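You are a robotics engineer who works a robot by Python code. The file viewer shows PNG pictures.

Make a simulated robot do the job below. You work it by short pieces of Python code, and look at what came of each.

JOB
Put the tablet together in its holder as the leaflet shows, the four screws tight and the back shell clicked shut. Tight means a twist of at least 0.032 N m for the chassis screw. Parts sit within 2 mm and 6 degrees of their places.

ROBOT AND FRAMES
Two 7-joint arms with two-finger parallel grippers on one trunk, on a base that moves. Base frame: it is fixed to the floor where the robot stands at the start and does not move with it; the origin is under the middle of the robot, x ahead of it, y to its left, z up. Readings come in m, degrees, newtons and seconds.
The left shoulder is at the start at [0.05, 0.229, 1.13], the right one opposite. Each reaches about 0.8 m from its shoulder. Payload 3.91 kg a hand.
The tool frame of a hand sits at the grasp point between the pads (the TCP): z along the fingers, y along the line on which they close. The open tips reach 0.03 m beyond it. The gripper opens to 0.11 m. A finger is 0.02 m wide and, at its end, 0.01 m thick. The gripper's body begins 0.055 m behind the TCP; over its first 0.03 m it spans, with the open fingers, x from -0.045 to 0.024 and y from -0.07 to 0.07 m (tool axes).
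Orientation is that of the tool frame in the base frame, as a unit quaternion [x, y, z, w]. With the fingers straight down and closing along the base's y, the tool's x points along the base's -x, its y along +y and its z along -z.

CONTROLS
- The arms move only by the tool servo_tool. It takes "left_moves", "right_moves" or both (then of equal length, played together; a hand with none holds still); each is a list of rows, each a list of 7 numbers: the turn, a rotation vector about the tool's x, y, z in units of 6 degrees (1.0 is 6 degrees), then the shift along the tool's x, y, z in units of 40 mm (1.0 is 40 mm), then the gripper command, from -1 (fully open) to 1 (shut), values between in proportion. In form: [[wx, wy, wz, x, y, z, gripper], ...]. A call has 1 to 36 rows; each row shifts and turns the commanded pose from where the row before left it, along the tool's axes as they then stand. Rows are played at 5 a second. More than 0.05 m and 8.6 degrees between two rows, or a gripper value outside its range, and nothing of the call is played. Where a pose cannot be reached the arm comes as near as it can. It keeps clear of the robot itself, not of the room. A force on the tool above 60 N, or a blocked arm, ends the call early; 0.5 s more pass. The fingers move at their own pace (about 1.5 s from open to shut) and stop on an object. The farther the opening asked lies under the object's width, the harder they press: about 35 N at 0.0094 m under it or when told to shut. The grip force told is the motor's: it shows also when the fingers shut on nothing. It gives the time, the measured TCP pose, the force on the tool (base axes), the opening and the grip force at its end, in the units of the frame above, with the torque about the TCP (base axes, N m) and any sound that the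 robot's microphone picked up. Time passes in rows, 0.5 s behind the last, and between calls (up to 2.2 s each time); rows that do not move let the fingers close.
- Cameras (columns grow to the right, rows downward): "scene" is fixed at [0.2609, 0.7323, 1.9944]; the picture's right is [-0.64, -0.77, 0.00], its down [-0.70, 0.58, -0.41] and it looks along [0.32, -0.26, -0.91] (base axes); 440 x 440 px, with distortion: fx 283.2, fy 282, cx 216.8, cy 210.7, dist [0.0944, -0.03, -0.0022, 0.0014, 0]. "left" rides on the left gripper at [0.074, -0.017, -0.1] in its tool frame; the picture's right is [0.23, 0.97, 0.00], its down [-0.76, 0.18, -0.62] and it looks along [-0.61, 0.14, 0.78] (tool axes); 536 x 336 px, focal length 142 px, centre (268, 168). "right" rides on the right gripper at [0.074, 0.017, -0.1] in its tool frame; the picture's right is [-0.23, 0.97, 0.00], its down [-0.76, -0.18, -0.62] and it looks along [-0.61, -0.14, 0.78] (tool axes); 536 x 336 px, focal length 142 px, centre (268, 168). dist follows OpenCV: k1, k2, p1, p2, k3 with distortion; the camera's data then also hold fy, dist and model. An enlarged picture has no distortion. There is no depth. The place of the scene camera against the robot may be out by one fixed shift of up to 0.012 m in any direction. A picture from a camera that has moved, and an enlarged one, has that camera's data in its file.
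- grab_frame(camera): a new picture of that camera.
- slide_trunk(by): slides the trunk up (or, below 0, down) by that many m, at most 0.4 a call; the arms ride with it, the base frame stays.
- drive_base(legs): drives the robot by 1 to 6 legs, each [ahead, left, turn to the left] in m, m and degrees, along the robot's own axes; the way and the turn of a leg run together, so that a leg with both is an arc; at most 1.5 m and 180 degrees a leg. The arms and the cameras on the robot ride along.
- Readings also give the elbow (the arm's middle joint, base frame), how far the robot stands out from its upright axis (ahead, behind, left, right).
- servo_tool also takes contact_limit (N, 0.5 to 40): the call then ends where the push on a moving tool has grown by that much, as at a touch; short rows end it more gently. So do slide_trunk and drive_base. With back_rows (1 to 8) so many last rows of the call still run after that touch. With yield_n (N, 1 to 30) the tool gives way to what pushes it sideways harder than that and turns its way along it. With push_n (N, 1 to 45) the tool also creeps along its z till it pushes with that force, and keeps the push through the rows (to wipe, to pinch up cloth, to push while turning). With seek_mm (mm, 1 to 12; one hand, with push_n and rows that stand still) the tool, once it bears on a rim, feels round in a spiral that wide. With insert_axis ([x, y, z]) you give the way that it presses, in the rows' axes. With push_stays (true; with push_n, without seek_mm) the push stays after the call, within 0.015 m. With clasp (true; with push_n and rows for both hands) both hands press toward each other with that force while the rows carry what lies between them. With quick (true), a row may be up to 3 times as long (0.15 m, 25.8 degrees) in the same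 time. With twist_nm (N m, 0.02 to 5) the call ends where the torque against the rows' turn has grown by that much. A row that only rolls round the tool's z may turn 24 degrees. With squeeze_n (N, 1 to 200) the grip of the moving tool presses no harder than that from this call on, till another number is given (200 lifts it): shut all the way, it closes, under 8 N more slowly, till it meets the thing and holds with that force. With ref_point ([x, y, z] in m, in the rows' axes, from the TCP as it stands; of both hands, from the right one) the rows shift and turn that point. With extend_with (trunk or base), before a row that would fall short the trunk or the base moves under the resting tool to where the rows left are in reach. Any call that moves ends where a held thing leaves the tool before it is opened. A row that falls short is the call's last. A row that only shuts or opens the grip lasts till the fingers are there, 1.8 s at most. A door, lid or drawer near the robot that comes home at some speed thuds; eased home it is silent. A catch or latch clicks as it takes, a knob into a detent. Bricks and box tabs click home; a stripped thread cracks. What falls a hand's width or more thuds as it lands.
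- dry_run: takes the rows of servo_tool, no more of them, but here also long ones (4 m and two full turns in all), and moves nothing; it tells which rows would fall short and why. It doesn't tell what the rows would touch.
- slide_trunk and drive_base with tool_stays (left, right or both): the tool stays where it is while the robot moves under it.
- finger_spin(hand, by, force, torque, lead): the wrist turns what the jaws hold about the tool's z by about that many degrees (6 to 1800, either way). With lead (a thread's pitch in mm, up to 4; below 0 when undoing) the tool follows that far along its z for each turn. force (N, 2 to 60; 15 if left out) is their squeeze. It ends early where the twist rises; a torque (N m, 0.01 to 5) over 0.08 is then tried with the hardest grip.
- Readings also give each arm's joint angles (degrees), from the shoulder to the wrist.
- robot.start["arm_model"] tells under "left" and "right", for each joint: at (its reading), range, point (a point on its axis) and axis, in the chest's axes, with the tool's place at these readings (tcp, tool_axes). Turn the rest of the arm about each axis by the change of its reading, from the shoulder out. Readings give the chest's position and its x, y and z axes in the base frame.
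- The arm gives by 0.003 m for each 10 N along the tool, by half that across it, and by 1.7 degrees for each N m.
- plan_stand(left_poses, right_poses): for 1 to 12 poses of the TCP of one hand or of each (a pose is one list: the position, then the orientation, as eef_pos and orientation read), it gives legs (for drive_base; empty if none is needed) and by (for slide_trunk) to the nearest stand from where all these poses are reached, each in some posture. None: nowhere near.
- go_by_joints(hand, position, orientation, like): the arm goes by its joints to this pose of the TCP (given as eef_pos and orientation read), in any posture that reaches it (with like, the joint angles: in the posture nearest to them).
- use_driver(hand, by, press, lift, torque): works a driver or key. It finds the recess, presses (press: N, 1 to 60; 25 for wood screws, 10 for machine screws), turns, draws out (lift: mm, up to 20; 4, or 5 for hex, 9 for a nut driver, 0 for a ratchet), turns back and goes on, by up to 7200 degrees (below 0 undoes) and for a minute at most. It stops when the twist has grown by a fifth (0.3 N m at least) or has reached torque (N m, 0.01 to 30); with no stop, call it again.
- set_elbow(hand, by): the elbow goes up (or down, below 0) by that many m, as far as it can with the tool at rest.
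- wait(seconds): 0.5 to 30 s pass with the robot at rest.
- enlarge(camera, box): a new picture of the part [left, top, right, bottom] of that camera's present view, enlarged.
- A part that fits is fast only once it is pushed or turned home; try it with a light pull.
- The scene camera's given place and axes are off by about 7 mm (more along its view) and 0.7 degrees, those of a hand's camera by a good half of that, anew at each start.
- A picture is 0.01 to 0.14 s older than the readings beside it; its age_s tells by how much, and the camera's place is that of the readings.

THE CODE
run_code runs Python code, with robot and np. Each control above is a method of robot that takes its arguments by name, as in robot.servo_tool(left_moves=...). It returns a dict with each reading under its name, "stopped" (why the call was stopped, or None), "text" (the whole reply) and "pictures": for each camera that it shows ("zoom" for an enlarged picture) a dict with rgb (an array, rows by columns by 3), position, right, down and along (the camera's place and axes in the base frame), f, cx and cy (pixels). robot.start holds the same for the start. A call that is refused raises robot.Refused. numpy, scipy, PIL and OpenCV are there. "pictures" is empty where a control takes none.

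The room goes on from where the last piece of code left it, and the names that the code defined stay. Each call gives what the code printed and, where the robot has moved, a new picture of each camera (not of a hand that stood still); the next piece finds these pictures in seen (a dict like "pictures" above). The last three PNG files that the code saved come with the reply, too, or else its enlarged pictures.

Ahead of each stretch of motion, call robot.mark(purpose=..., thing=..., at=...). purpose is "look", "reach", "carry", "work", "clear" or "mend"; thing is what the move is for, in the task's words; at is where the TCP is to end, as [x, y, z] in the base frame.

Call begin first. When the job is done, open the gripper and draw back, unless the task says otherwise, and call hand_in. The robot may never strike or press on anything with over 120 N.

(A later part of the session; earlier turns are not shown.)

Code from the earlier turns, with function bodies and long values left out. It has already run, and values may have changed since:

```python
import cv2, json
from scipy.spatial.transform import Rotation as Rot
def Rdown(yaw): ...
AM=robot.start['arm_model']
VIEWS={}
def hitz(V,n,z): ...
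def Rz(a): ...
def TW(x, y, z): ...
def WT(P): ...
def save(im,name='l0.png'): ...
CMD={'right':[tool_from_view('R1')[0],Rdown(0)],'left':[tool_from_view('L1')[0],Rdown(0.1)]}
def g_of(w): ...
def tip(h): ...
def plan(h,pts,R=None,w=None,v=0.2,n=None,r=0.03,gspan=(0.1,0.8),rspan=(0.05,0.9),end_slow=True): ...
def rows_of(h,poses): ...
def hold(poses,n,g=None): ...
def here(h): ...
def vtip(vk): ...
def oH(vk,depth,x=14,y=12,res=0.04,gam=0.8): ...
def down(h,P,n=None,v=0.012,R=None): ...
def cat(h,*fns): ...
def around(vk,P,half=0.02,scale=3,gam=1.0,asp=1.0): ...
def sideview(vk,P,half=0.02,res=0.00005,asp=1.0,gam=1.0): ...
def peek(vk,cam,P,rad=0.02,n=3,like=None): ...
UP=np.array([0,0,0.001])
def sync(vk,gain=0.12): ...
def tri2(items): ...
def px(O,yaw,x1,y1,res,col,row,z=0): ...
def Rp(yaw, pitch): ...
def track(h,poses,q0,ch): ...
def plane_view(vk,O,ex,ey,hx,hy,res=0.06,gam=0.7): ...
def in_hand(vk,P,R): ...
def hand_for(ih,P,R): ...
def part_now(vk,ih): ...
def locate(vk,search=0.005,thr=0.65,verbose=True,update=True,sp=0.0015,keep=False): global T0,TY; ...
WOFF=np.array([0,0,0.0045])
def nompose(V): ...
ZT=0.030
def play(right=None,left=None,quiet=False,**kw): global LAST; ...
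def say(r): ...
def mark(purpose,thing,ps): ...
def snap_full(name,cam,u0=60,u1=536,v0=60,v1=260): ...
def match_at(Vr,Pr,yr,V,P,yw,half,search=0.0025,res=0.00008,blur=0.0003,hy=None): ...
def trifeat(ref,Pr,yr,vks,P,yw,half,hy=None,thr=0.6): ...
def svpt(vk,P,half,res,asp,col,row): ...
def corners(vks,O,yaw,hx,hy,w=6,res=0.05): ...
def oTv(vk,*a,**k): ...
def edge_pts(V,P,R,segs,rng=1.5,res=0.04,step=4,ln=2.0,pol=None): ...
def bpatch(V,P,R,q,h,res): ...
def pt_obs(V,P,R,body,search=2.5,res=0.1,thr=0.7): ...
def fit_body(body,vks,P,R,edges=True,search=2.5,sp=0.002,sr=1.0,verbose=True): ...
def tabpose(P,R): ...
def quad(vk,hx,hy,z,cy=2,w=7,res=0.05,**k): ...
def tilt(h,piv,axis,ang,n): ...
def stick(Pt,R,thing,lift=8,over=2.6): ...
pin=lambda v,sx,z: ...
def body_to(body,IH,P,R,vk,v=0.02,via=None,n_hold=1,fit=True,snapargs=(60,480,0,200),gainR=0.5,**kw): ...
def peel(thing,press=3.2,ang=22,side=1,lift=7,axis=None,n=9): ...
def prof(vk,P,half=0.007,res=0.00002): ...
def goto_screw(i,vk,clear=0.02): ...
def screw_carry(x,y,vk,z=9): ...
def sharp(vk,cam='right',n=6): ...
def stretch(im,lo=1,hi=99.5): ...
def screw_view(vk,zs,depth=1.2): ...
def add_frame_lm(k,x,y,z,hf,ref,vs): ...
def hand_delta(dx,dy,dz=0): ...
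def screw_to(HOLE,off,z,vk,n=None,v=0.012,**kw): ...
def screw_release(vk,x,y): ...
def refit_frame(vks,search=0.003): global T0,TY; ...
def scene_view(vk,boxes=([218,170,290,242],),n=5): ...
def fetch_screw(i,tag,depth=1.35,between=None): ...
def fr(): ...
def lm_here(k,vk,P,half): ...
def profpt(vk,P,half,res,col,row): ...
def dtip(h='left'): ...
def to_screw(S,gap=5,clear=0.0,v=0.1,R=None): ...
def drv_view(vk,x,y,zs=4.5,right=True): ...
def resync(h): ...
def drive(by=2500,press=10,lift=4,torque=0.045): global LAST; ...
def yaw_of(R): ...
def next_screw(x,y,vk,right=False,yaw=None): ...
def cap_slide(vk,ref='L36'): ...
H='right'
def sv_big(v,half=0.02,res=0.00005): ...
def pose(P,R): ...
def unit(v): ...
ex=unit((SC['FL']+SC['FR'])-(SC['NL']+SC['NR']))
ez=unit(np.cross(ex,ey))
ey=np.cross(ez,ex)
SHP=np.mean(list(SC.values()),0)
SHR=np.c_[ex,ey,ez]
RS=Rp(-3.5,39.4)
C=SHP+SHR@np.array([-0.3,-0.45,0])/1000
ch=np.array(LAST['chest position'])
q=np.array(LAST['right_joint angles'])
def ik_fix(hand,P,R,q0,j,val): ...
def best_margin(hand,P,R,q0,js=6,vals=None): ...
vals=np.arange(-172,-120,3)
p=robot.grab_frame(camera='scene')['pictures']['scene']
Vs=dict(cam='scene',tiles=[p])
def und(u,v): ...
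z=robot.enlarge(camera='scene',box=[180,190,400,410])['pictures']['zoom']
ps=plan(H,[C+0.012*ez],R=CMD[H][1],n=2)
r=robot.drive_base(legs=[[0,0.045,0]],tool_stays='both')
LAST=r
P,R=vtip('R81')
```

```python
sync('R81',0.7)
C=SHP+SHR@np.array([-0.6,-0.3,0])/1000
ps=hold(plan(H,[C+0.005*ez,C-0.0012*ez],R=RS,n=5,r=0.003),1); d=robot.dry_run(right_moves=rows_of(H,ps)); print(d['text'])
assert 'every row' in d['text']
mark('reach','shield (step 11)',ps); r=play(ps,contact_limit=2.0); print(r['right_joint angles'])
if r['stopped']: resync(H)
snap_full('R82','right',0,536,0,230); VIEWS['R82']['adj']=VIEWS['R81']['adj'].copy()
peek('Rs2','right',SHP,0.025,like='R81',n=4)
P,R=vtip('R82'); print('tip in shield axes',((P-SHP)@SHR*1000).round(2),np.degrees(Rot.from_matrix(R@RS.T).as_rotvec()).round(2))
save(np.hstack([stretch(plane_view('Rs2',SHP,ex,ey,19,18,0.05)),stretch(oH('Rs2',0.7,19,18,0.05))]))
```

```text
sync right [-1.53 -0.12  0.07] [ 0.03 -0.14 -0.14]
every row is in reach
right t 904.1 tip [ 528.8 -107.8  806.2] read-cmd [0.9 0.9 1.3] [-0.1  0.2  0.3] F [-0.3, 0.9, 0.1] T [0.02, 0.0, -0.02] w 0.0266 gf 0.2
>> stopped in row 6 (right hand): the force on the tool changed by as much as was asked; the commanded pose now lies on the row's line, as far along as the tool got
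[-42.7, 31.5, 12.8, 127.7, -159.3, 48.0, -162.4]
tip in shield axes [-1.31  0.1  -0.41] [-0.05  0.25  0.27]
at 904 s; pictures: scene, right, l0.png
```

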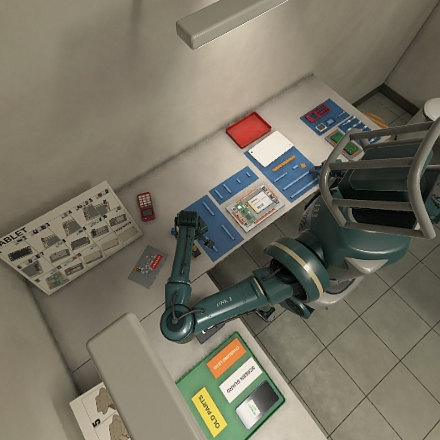

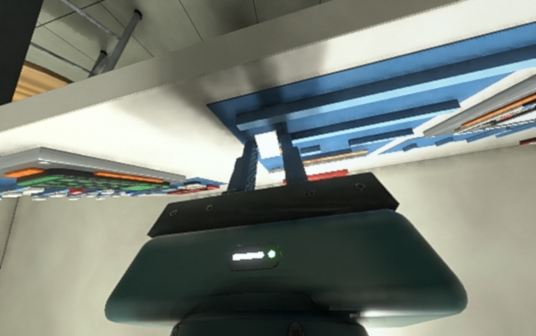

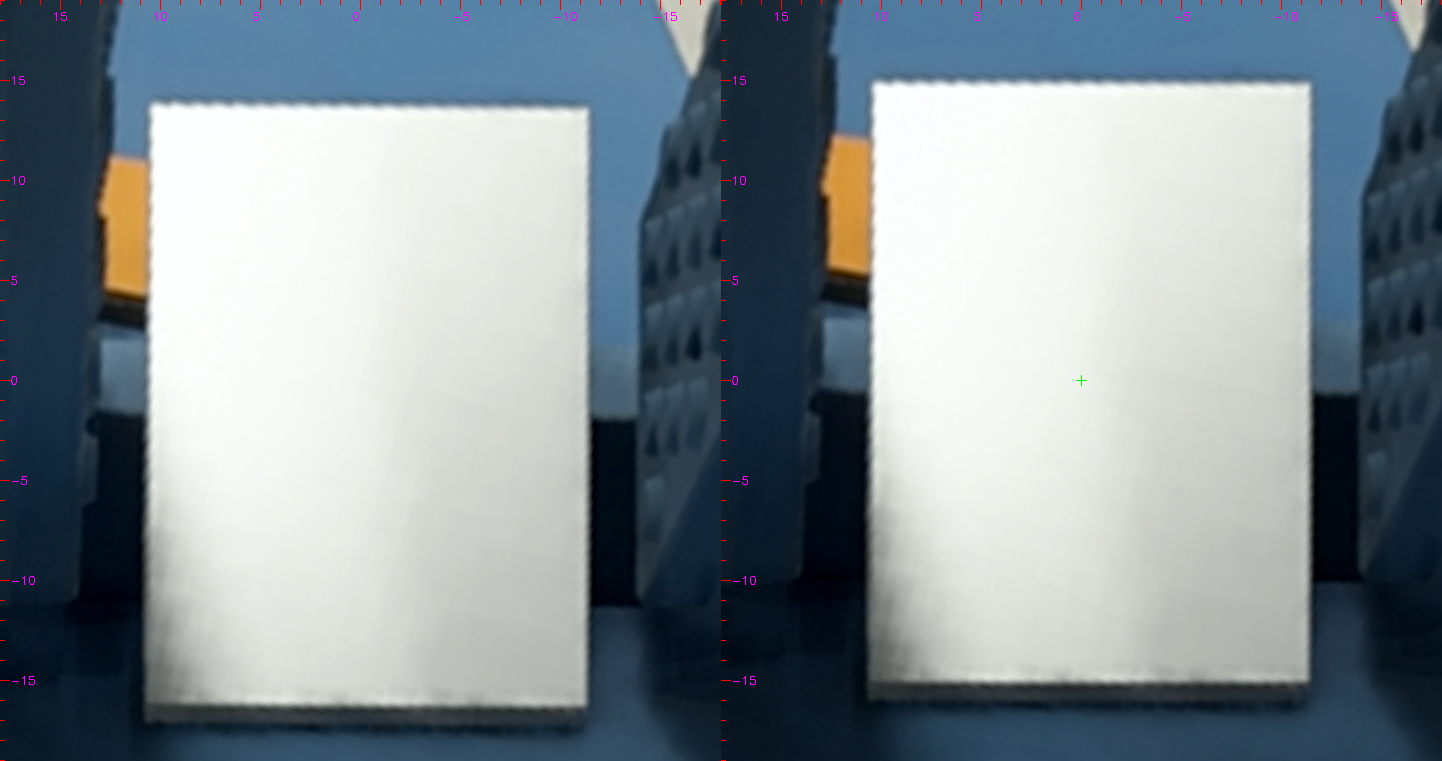

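```python
ps=hold(here(H),2,1.0)[1:]; r=play(ps,squeeze_n=8)
assert 0.019<r['right_width']<0.024
a=tip(H); ps=hold(plan(H,[a+0.010*ez+0.003*UP*1000/1000*0],n=3),1); print(robot.dry_run(right_moves=rows_of(H,ps))['text'])
mark('carry','shield (step 11)',ps); r=play(ps)
snap_full('R83','right',0,536,0,230); locate('R83',update=False)
peek('Rs3','right',tip(H),0.025,like='R83',n=4)
save(np.hstack([stretch(oH('Rs2',0.7,19,18,0.05)),stretch(oH('Rs3',0.7,19,18,0.05))]))
```

```text
right t 905.1 tip [ 529.6 -106.8  807.4] read-cmd [0. 0. 0.] [0. 0. 0.] F [0.6, -1.1, 0.5] T [0.03, -0.01, 0.03] w 0.0216 gf 10.0
every row is in reach
right t 906.0 tip [ 523.3 -106.3  815.2] read-cmd [ 0.9  0.1 -0. ] [0. 0. 0.] F [0.3, 0.5, -0.8] T [0.0, -0.01, 0.01] w 0.0216 gf 10.3
too few landmarks 0
at 906 s; pictures: scene, right, l0.png
```

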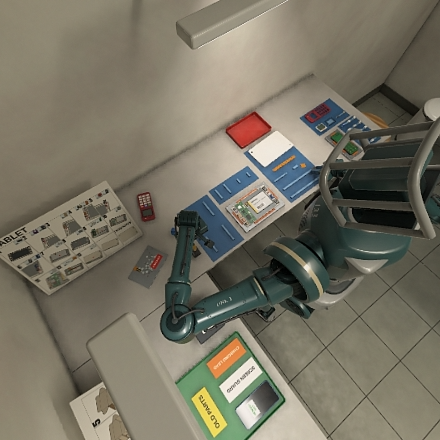

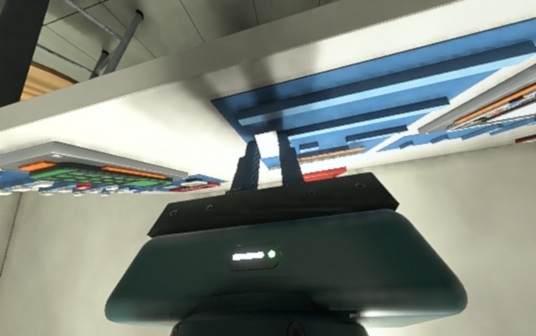

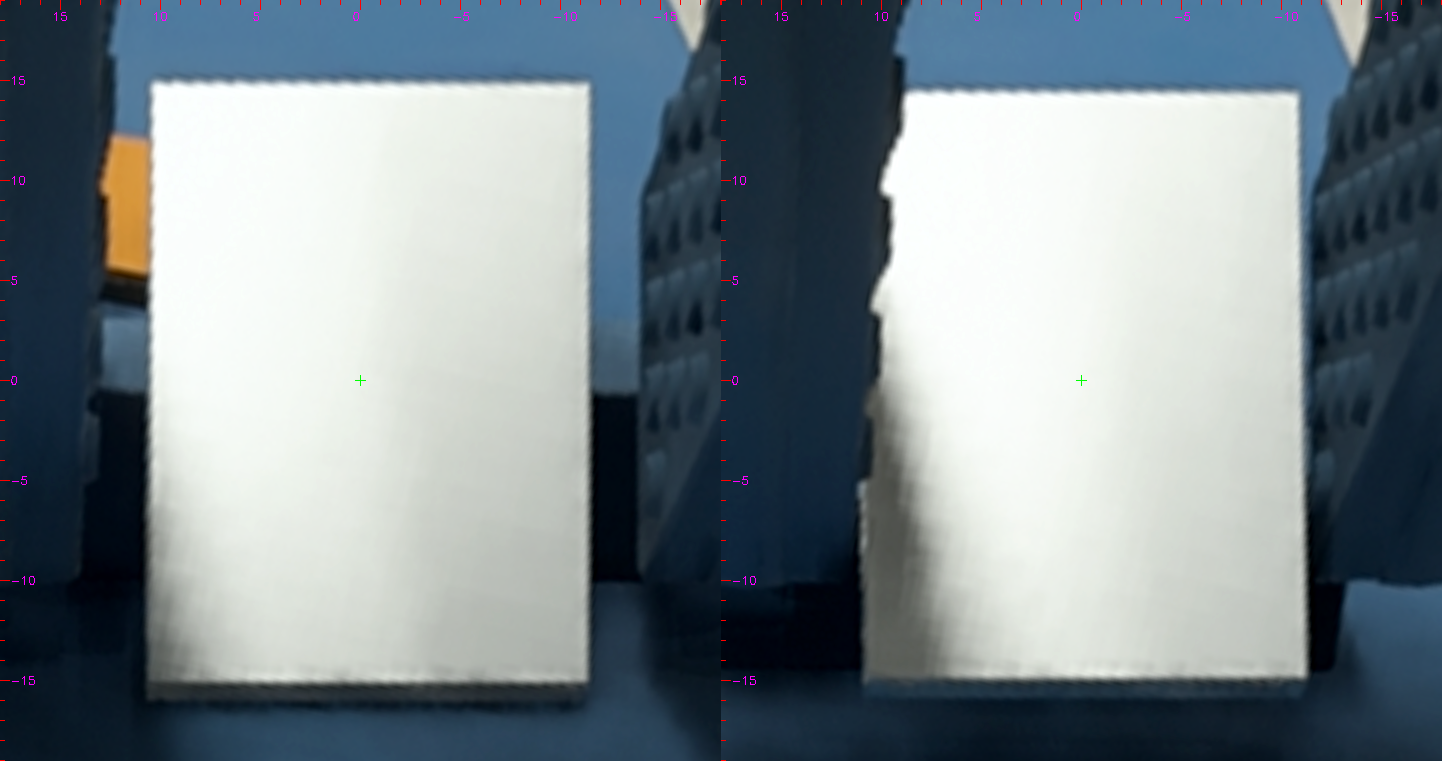

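```python
for k in ('g1','g2','g3','g4'): pass
a=tip(H); Pt=TW(-25.8,65.3,11)
ps=hold(plan(H,[[a[0],a[1]+0.005,0.85],[Pt[0],Pt[1],0.85],Pt],R=Rdown(TY),v=0.17,r=0.035,rspan=(0.03,0.5)),1)
d=robot.dry_run(right_moves=rows_of(H,ps)); print(len(ps),d['text'])
assert 'every row' in d['text']
mark('carry','shield (step 11)',ps); r=play(ps); print(r['right_joint angles'],r['right_elbow'])
snap_full('R84','right',0,536,0,230); locate('R84'); sync('R84',0.3); print(WT(tip(H)))
snap_full('L61','left',0,400,0,230); locate('L61')
peek('Rs3','right',tip(H)-4*UP,0.03,like='R84',n=4); peek('Lx','left',TW(-25.8,65.3,6),0.03,like='L61',n=6)
save(np.hstack([stretch(oH('Rs3',0.5,24,18,0.06)),stretch(oTv('Rs3',-49.8,-1.8,47.3,83.3,2.5,0.06))]))
save(stretch(plane_view('Lx',TW(-25.8,76.3,6),np.array([0,0,1.]),Rz(TY)[:,0],14,24,0.04)),'l1.png')
```

```text
21 every row is in reach
right t 910.6 tip [546.3 299.2 822.1] read-cmd [-0.4 -1.2 -0.4] [ 0.1  0.1 -0. ] F [0.8, 0.0, -0.8] T [0.02, 0.01, 0.04] w 0.0216 gf 10.0
[49.8, 8.2, -81.5, 97.0, -129.3, 95.5, -93.0] [0.497, 0.0015, 1.0283]
R84 21 lm med 0.67 bad ['f1'] adj [-0.07 -0.08 -0.15] [ 0.3  0.2 -0.4] frame 6 [-0.04  0.11] -0.08 updated
sync right [ 0.33 -0.59  0.77] [ 0.24 -0.06 -0.21]
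[-25.47055664  64.58511849  11.76666815]
L61 12 lm med 0.76 bad [] adj [ 0.   -0.01  0.  ] [-0.2 -0.7 -1. ] frame 4 [ 0.01 -0.11] 0.06 updated
at 911 s; pictures: scene, right, l0.png, l1.png
```

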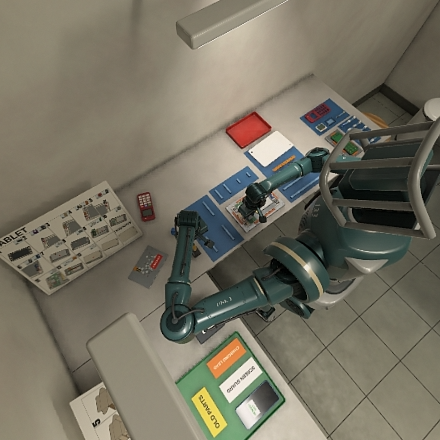

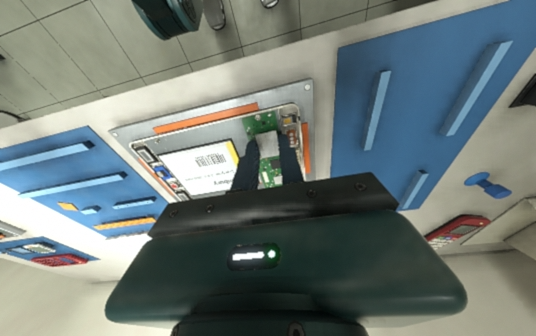

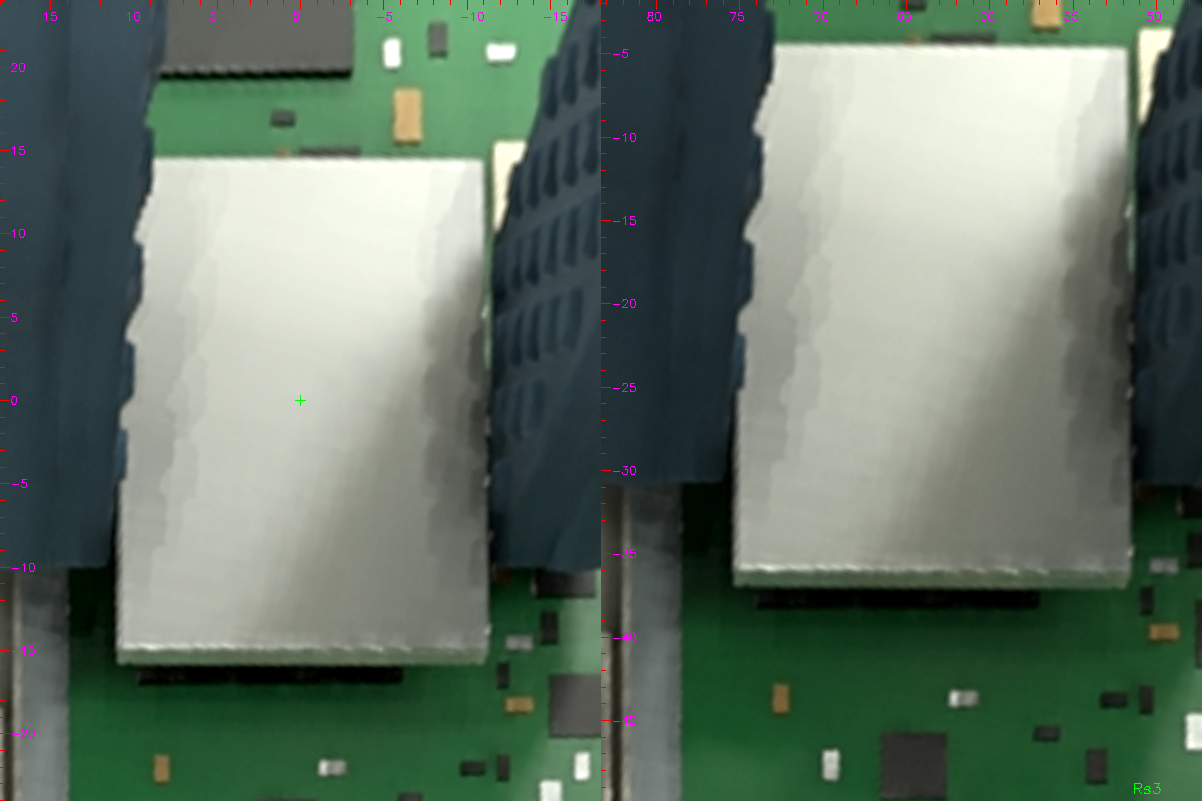

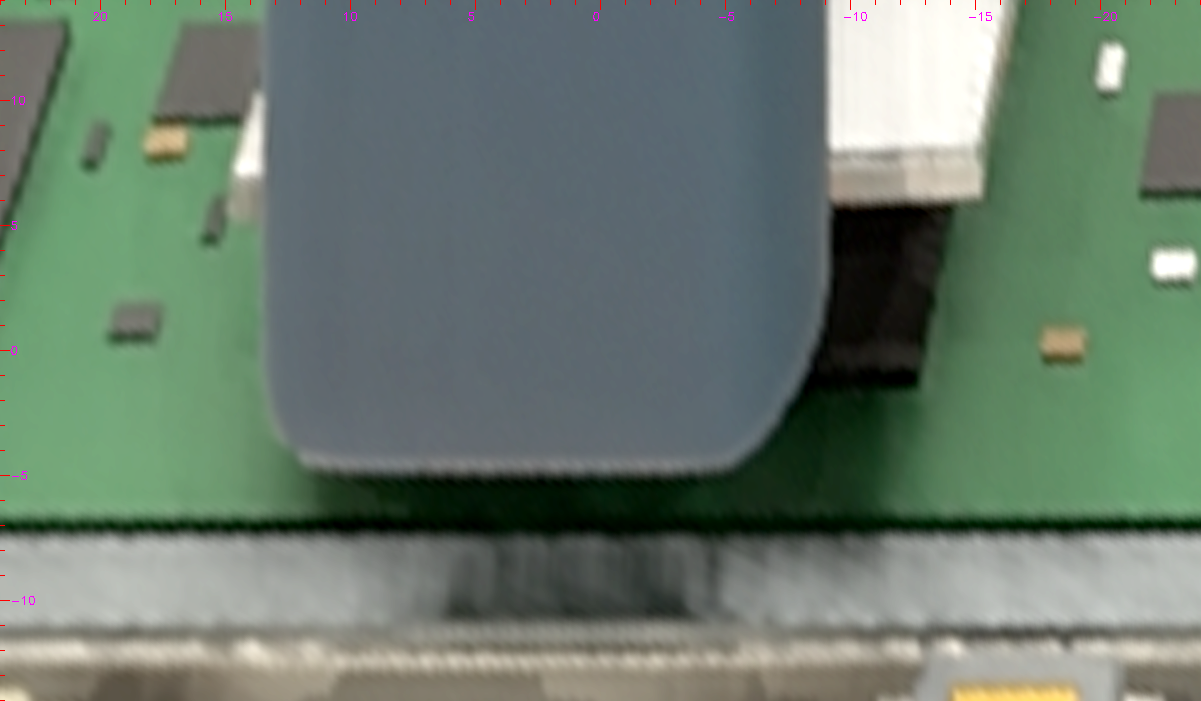

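```python
Pt=TW(-25.4,65.4,3.0)
ps=hold(plan(H,[Pt+4*UP,Pt],R=Rp(TY,0.8),n=4,r=0.002,rspan=(0,0.5)),1); mark('carry','shield (step 11)',ps); r=play(ps,contact_limit=2.0)
if r['stopped']: resync(H)
snap_full('R85','right',0,536,0,230); locate('R85'); sync('R85',0.2); print(WT(tip(H)))
peek('Rs3','right',tip(H),0.03,like='R85',n=4); peek('Lx','left',TW(-25.8,65.3,6),0.03,like='L61',n=6)
save(np.hstack([stretch(oH('Rs3',0.5,24,18,0.06)),stretch(oTv('Rs3',-49.8,-1.8,47.3,83.3,WT(tip(H))[2]+1,0.06))]))
save(stretch(plane_view('Lx',TW(-25.8,76.3,1.65),np.array([0,0,1.]),Rz(TY)[:,0],14,24,0.04)),'l1.png')
```

```text
right t 911.8 tip [546.7 299.2 814.1] read-cmd [ 0.8 -1.1  0.6] [ 0.   0.6 -0. ] F [0.5, -0.4, 0.9] T [-0.02, 0.0, -0.01] w 0.0216 gf 10.3
R85 20 lm med 0.7 bad [] adj [ 0.02 -0.03  0.01] [0.4 1.1 1.6] frame 6 [-0.04  0.05] -0.07 updated
sync right [0.59 0.51 0.7 ] [-0.02  0.37 -0.17]
[-24.87337911  65.86778491   3.70296655]
at 912 s; pictures: scene, right, l0.png, l1.png
```

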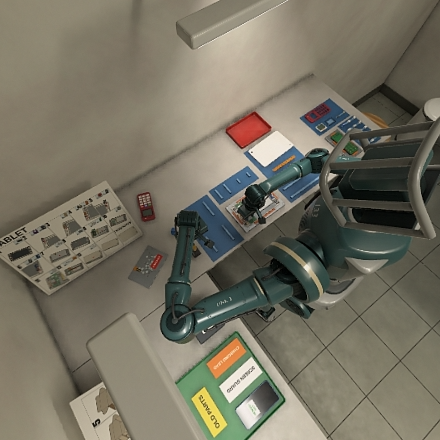

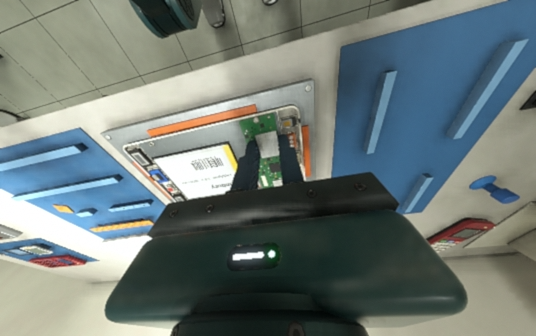

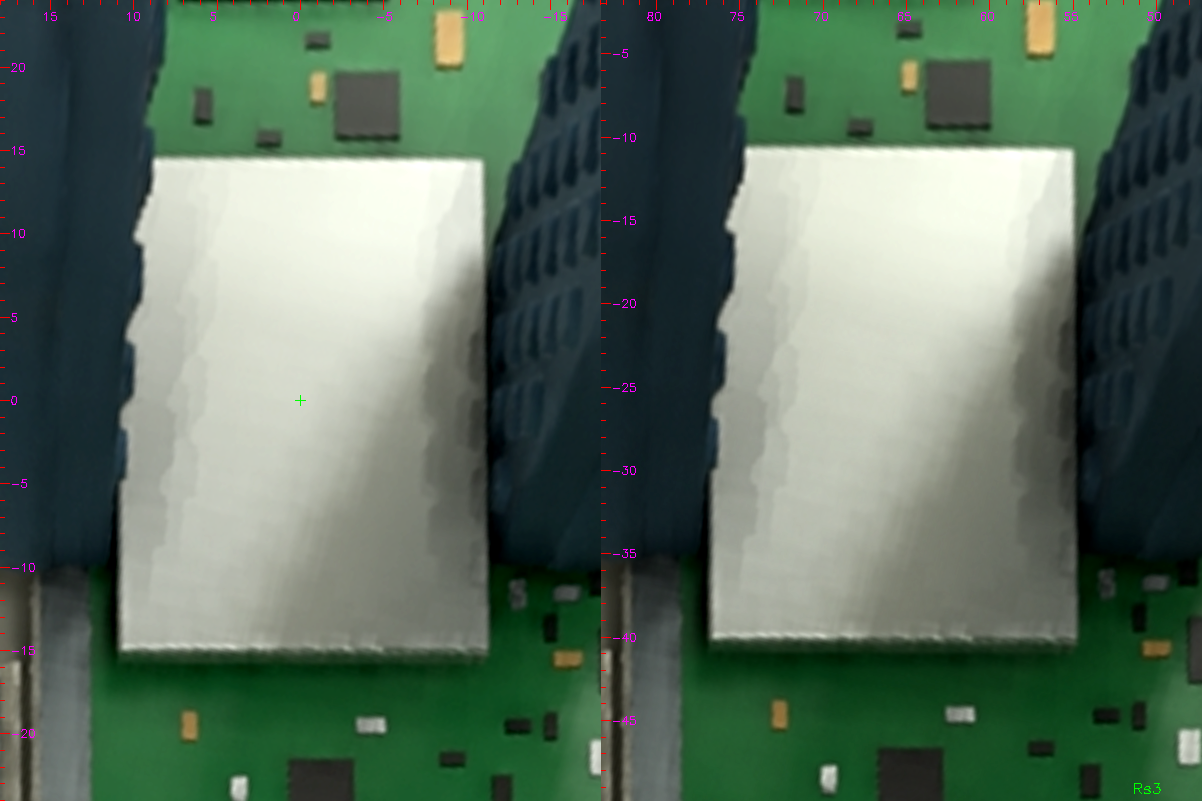

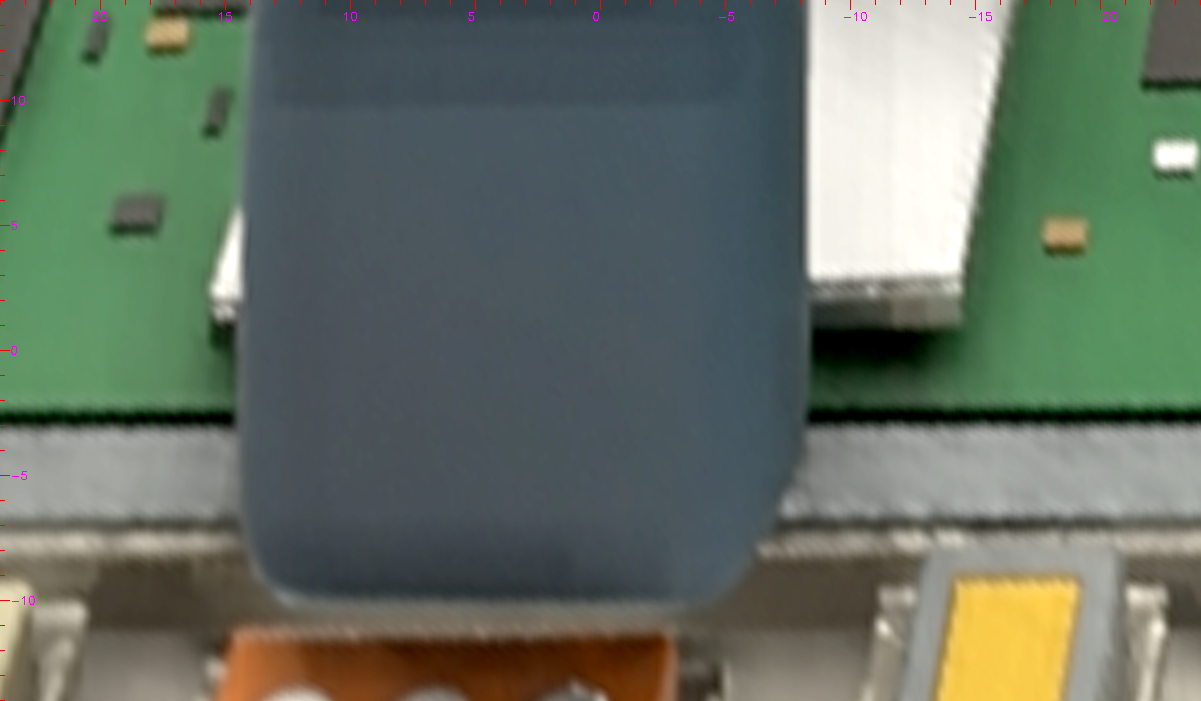

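```python
Pt=TW(-25.35,65.45,2.9)
ps=cat(H,lambda:hold(down(H,Pt,n=1),1),lambda:hold(here(H),2,g_of(0.0255))[1:],lambda:plan(H,[Pt+5*UP],R=Rdown(TY),n=2)); r=play(ps)
snap_full('R86','right',0,536,0,230); locate('R86'); sync('R86',0.2); print(WT(tip(H)))
peek('Rs3','right',tip(H)-4*UP,0.03,like='R86',n=4); peek('Lx','left',TW(-25.8,65.3,6),0.03,like='L61',n=6)
save(np.hstack([stretch(oTv('Lx',-49.8,-1.8,47.3,83.3,3.65,0.06)),stretch(oTv('Rs3',-49.8,-1.8,47.3,83.3,3.65,0.06))]))
save(stretch(plane_view('Lx',TW(-25.8,76.3,1.65),np.array([0,0,1.]),Rz(TY)[:,0],14,24,0.04)),'l1.png')
```

```text
right t 913.3 tip [546.8 299.4 819. ] read-cmd [-0.7 -0.4 -2.6] [ 0.1 -0.3 -0.1] F [-0.5, -0.9, 0.1] T [-0.01, -0.03, -0.01] w 0.0251 gf 0.0
>> heard: snap
R86 19 lm med 0.81 bad ['f1'] adj [ 0.08 -0.04  0.08] [1.6 0.3 0.7] frame 5 [-0.07 -0.17] 0.04 updated
sync right [-0.56 -0.04 -1.15] [ 0.03 -0.49 -0.05]
[-25.79928671  65.57194591   6.75126158]
at 913 s; pictures: scene, right, l0.png, l1.png
```

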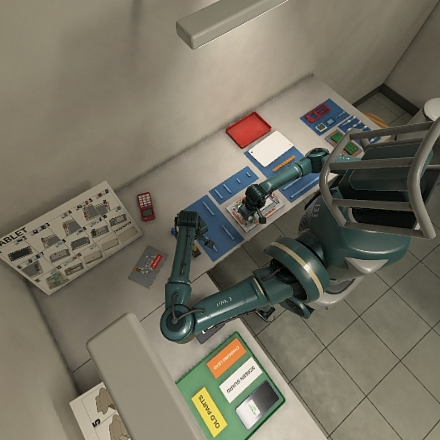

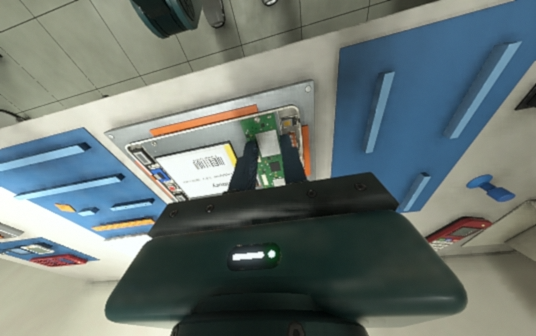

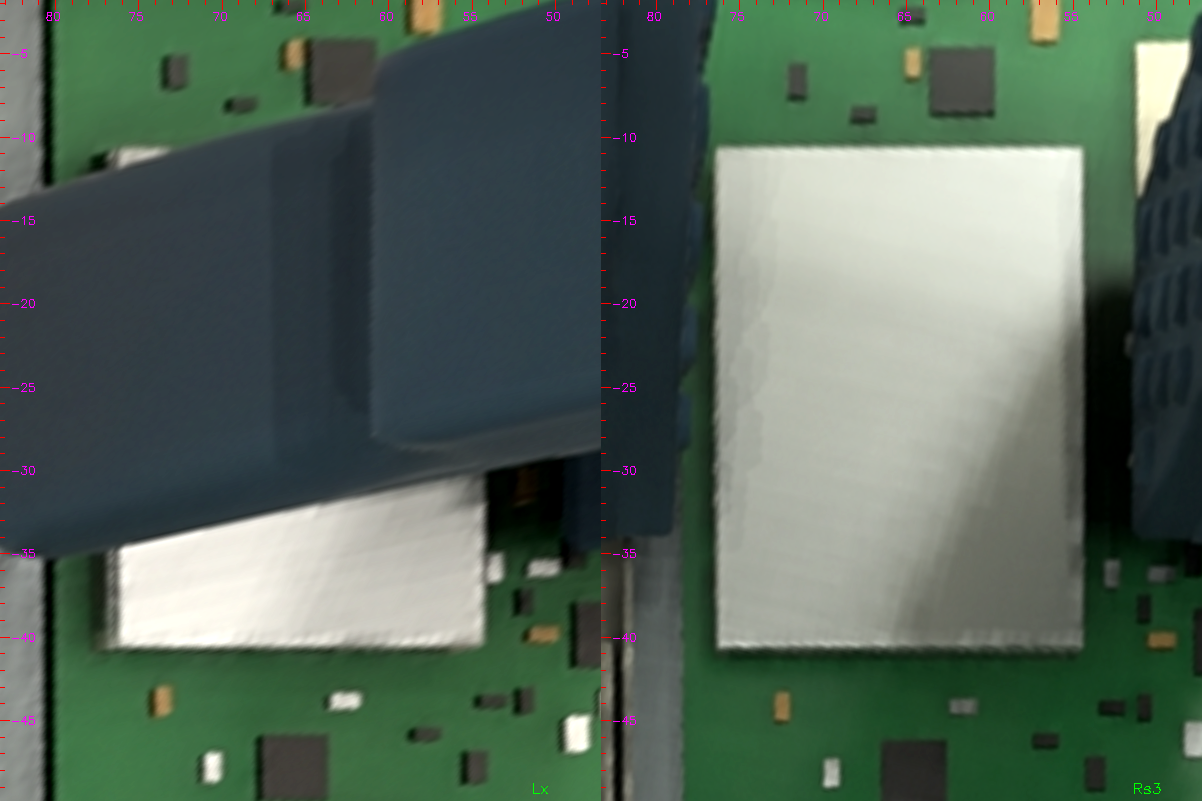

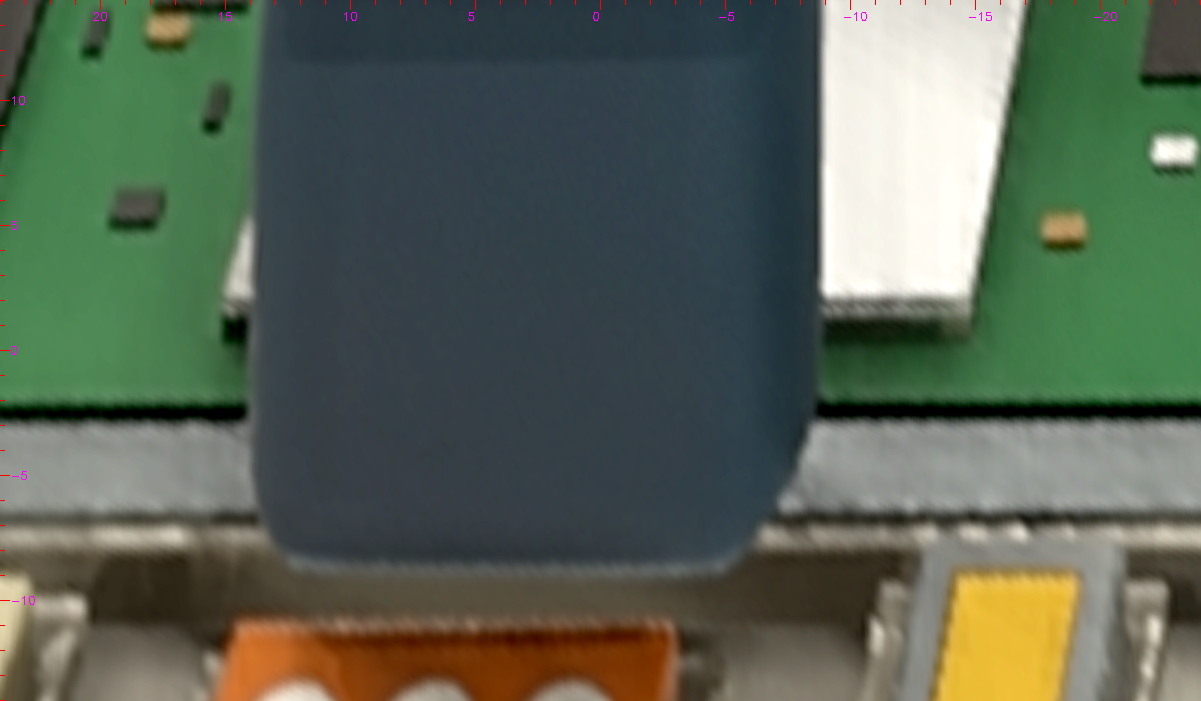

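```python
save(np.hstack([stretch(oTv(v,8,46,22,58,2.2,0.06)) for v in ('L47','L56','L36')]),'l1.png')
Pf=np.array([0.579,-0.097,0.7983])
ims=[]
for v in ('R77','L36','L38','L41','L46','L55','R70','R79'):
    ims.append(cv2.putText(stretch(sideview(v,Pf,0.02,0.0001)),v,(5,20),0,0.6,(255,0,0),2))
save(np.vstack([np.hstack(ims[:4]),np.hstack(ims[4:])]),'l2.png')
```

```text
at 913 s; pictures: l1.png, l2.png
```

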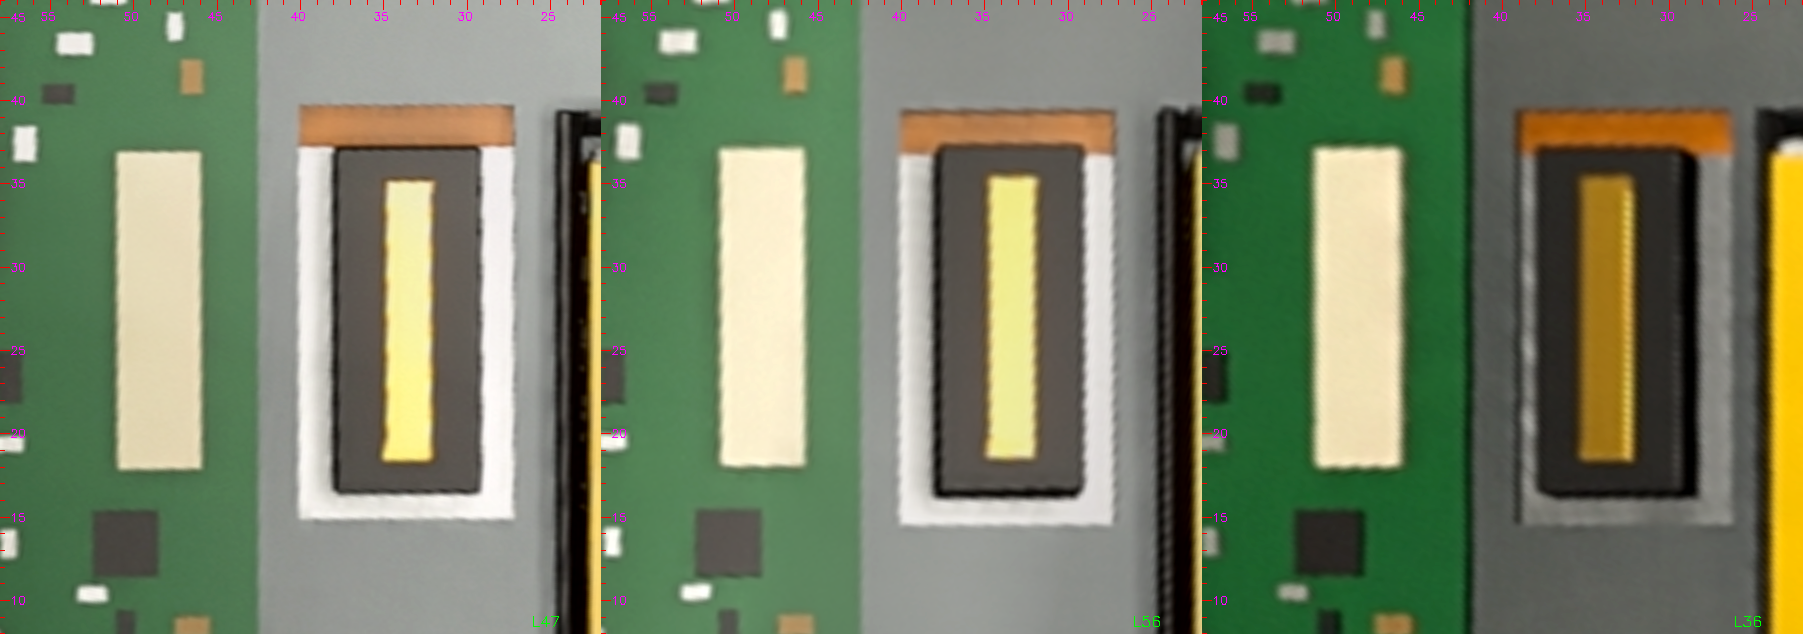

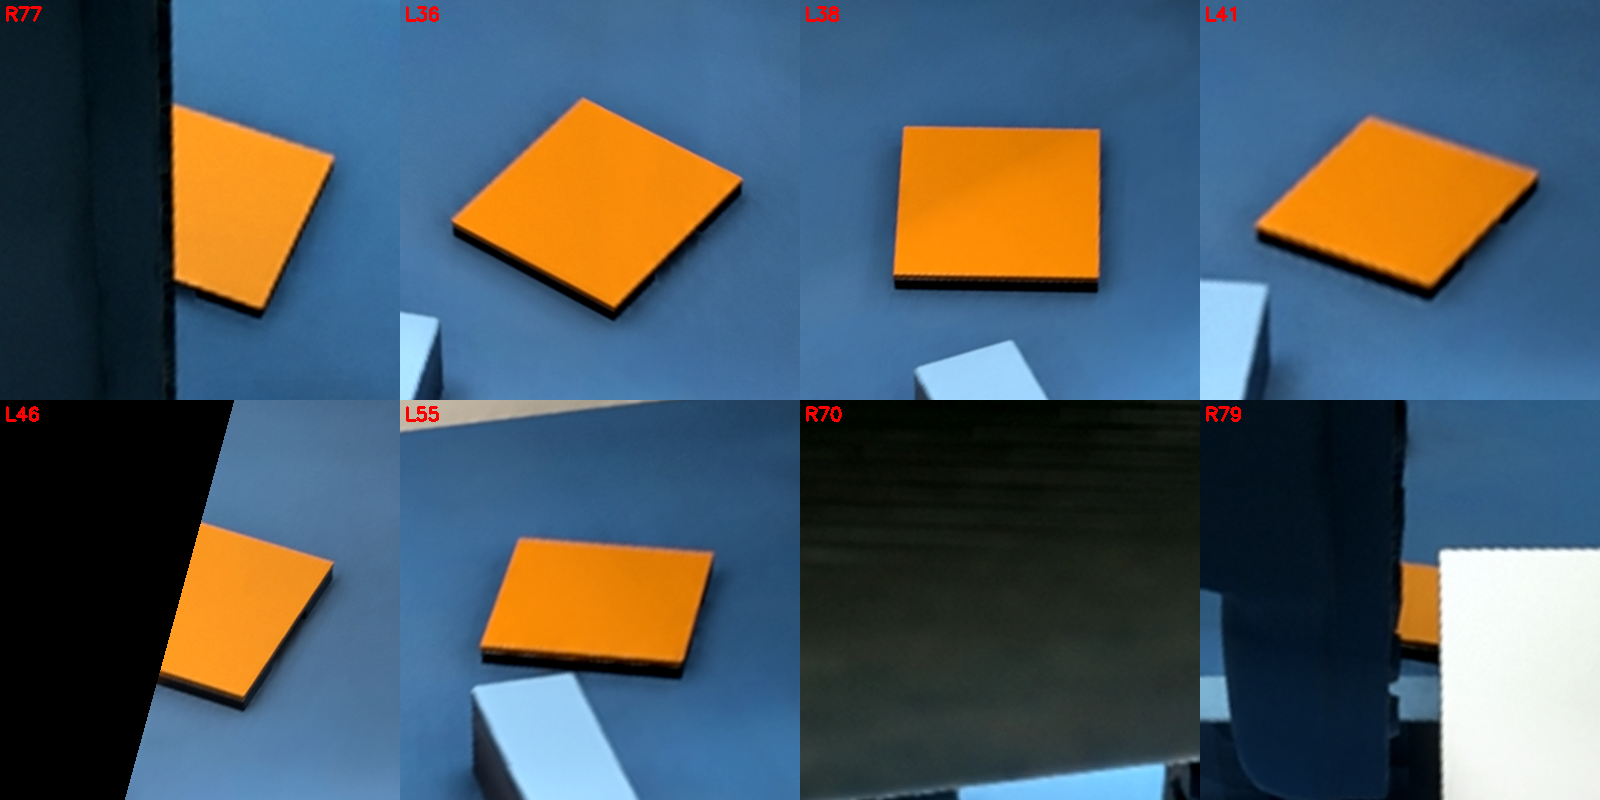

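```python
obs={'g1':{'L36':(453-400,220),'L38':(894-800,275),'L41':(1256-1200,226),'L55':(482-400,649-400)},
     'g4':{'L36':(614-400,309),'L38':(1099-800,277),'L41':(1433-1200,288),'L55':(683-400,662-400),'L46':(245,698-400)},
     'g3':{'L36':(742-400,180),'L38':(1100-800,129),'L41':(1538-1200,173),'L55':(714-400,552-400),'L46':(333,562-400),'R77':(264,310)},
     'g2':{'L36':(583-400,98),'L38':(904-800,127),'L41':(1370-1200,116),'L55':(519-400,538-400),'R77':(334,157)}}
FC={}
for k,ob in obs.items():
    FC[k],e=tri2([(v,svpt(v,Pf,0.02,0.0001,1,*c)) for v,c in ob.items()]); print(k,(FC[k]*1000).round(2),e)
fx=unit(FC['g1']+FC['g2']-FC['g3']-FC['g4']); fy=unit(FC['g1']+FC['g4']-FC['g2']-FC['g3']); fz=unit(np.cross(fx,fy)); FP=np.mean(list(FC.values()),0)
print(FP,fx.round(3),fy.round(3),np.degrees(np.arctan2(fx[1],fx[0])),np.degrees(np.arctan2(-fy[0],fy[1])),[((FC[k]-FP)@np.c_[fx,fy,fz]*1000).round(2) for k in FC])
Zv=np.array([0,0,1.])
a=[stretch(plane_view(v,(FC['g3']+FC['g4'])/2,Zv,fy,4,14,0.025,gam=0.45)) for v in ('L36','L41','R77')]
b=[stretch(plane_view(v,(FC['g1']+FC['g4'])/2,Zv,fx,4,14,0.025,gam=0.45)) for v in ('L36','L38')]
save(np.vstack(a+b))
for nm,x,y,hf,hy in (('white',27.5,48.4,0.011,0.004),('gold',27,33.4,0.009,0.002),('white2',-10.2,48.4,0.007,0.004),('usb',-10,-85,0.008,0.003)):
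    P,e,v=trifeat('L47',TW(x,y,2.3),TY,['L47','L56','L36','L46','L50','L52','L48','L44','L41'],TW(x,y,2.3),TY,hf,hy=hy); print(nm,WT(P).round(2),e,v)
```

```text
g1 [593.   -91.92 798.16] [0.12, 0.07, 0.07, 0.18]
g4 [575.23 -82.49 798.34] [0.12, 0.13, 0.19, 0.15, 0.07]
g3 [ 565.25 -102.03  798.52] [0.17, 0.06, 0.08, 0.22, 0.08, 0.05]
g2 [ 582.99 -110.98  798.71] [0.03, 0.15, 0.25, 0.11, 0.04]
[ 0.57911807 -0.09685234  0.7984305 ] [ 0.888 -0.46   0.   ] [ 0.46   0.888 -0.017] -27.3713979399512 -27.383925853102063 [array([10.06, 10.77, -0.09]), array([-10.06,  10.97,   0.09]), array([ -9.94, -10.97,  -0.09]), array([  9.93, -10.77,   0.09])]
white [27.54 48.42  2.64] [0.04, 0.19, 0.53, 0.05, 0.18, 0.38, 0.27, 0.24] ['L47', 'L56', 'L36', 'L46', 'L50', 'L52', 'L48', 'L44']
gold [27.08 33.47  2.67] [0.13, 0.17, 0.52, 0.09, 0.21, 0.35, 0.26] ['L47', 'L56', 'L36', 'L46', 'L50', 'L52', 'L48']
white2 [-10.02  48.32   2.78] [0.09, 0.11, 0.54, 0.01, 0.21, 0.39, 0.29, 0.29, 0.21] ['L47', 'L56', 'L36', 'L46', 'L50', 'L52', 'L48', 'L44', 'L41']
usb [ -9.67 -84.55   2.96] [0.24, 0.57, 0.42, 0.31, 0.41, 0.29, 0.32, 0.05] ['L47', 'L56', 'L36', 'L46', 'L50', 'L52', 'L44', 'L41']
at 913 s; pictures: l0.png
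```

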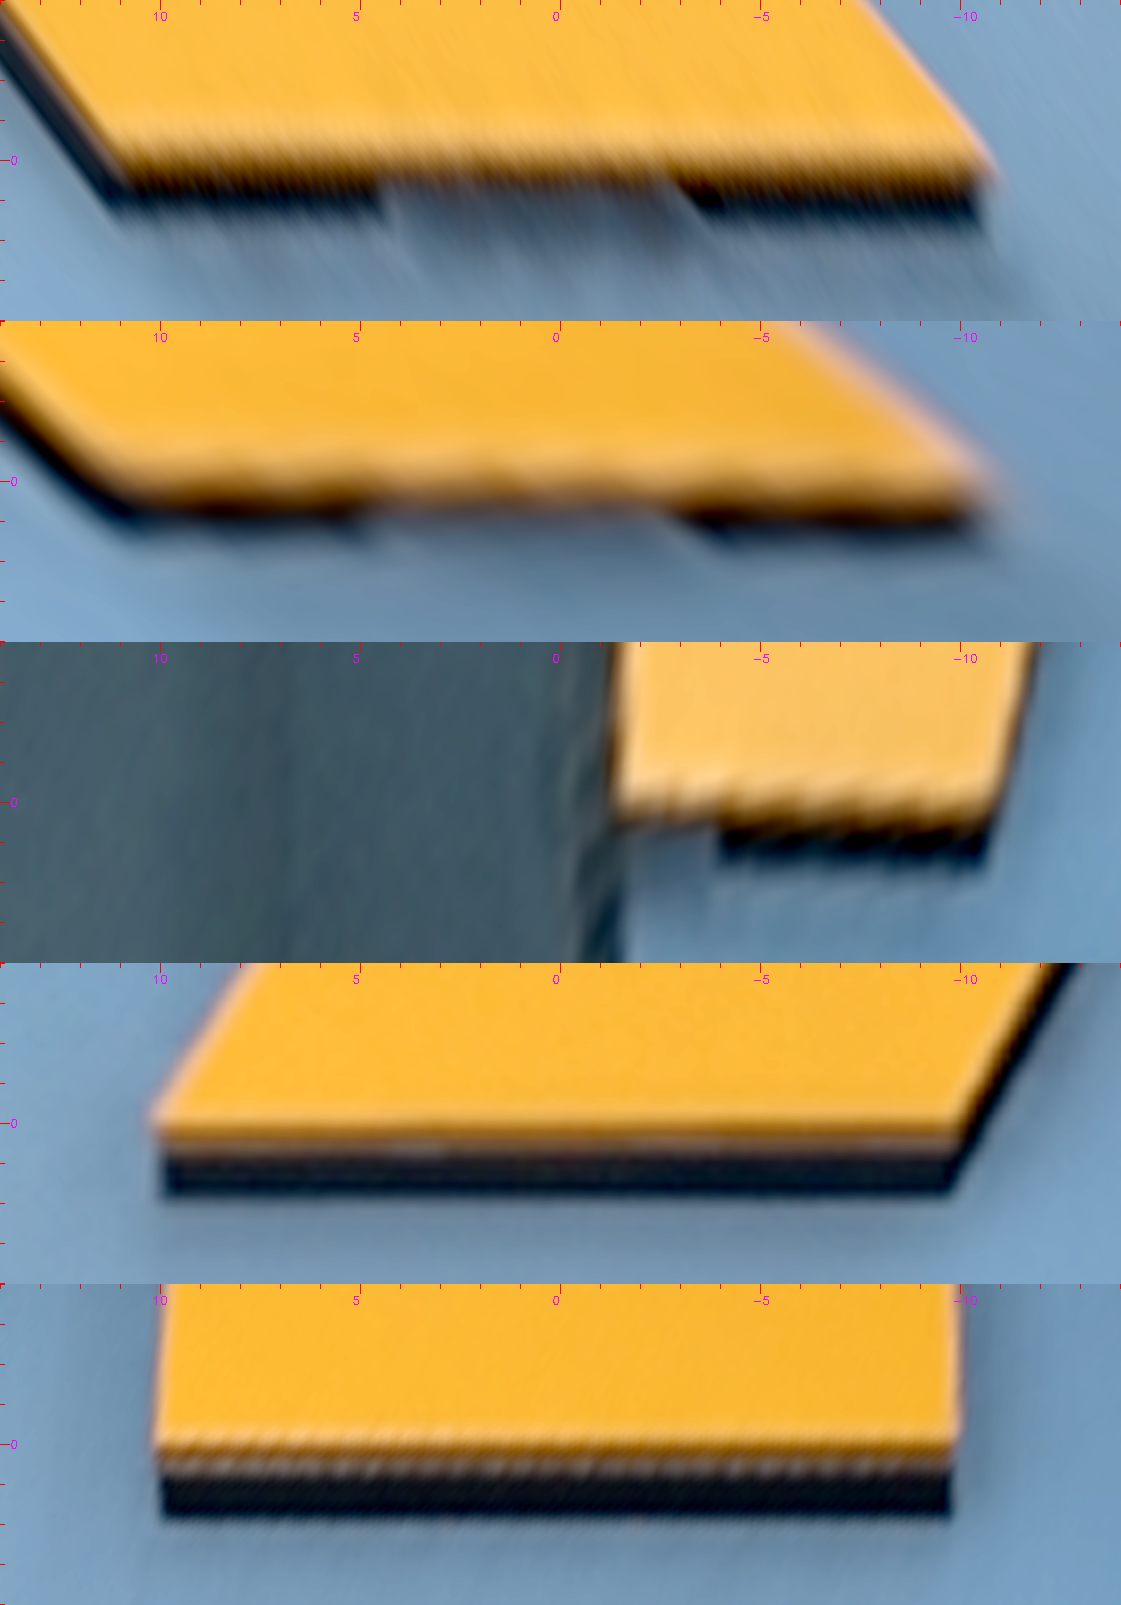

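```python
print([ (k,v) for k,v in LAST.items() if 'allow' in k], LAST['right_joint angles'])
for yw,yp in ((-117.4,TY-90),(62.6,TY+90)):
    def p1():
        a=tip(H); return plan(H,[[a[0],a[1],0.845],[FP[0],FP[1],0.845],FP+8*UP],R=Rdown(yw),w=0.028,n=18)
    def p2(): return plan(H,[FP],n=2)
    def p3():
        Pt=TW(27.2,40.9,4); return plan(H,[[FP[0],FP[1],0.84],[Pt[0],Pt[1],0.84],Pt],R=Rdown(yp),n=14)
    ps=cat(H,p1,p2,p3); print(yw,robot.dry_run(right_moves=rows_of(H,ps))['text'])
Pl=np.array([0.6455,-0.031,0.806])
ims=[]
for v in ('L36','L38','L41','R59'):
    ims.append(cv2.putText(stretch(sideview(v,Pl,0.075,0.0002,asp=0.7)),v,(5,20),0,0.6,(255,0,0),2))
save(np.vstack([np.hstack(ims[:2]),np.hstack(ims[2:])]),'l2.png')
save(stretch(around('R79',Pl,0.08,4,asp=0.35))[::-1,::-1].copy(),'l1.png')
```

```text
[("right joints allow a turn about the tool's z of", [290.0, -90.0])] [49.7, 8.0, -82.3, 96.6, -130.0, 94.8, -92.8]
-117.4 every row is in reach
62.6 right hand would fall short: row 13, 14, 15, 30, 31, 32, 33 (row 13: joint 3, 7 at its end (1 is at the shoulder); short by 0.011 m and 2.0 degrees; another posture of the arm reaches the last pose; with extend_with the robot looks for a place from which the rows are in reach)
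at 913 s; pictures: scene, l2.png
```

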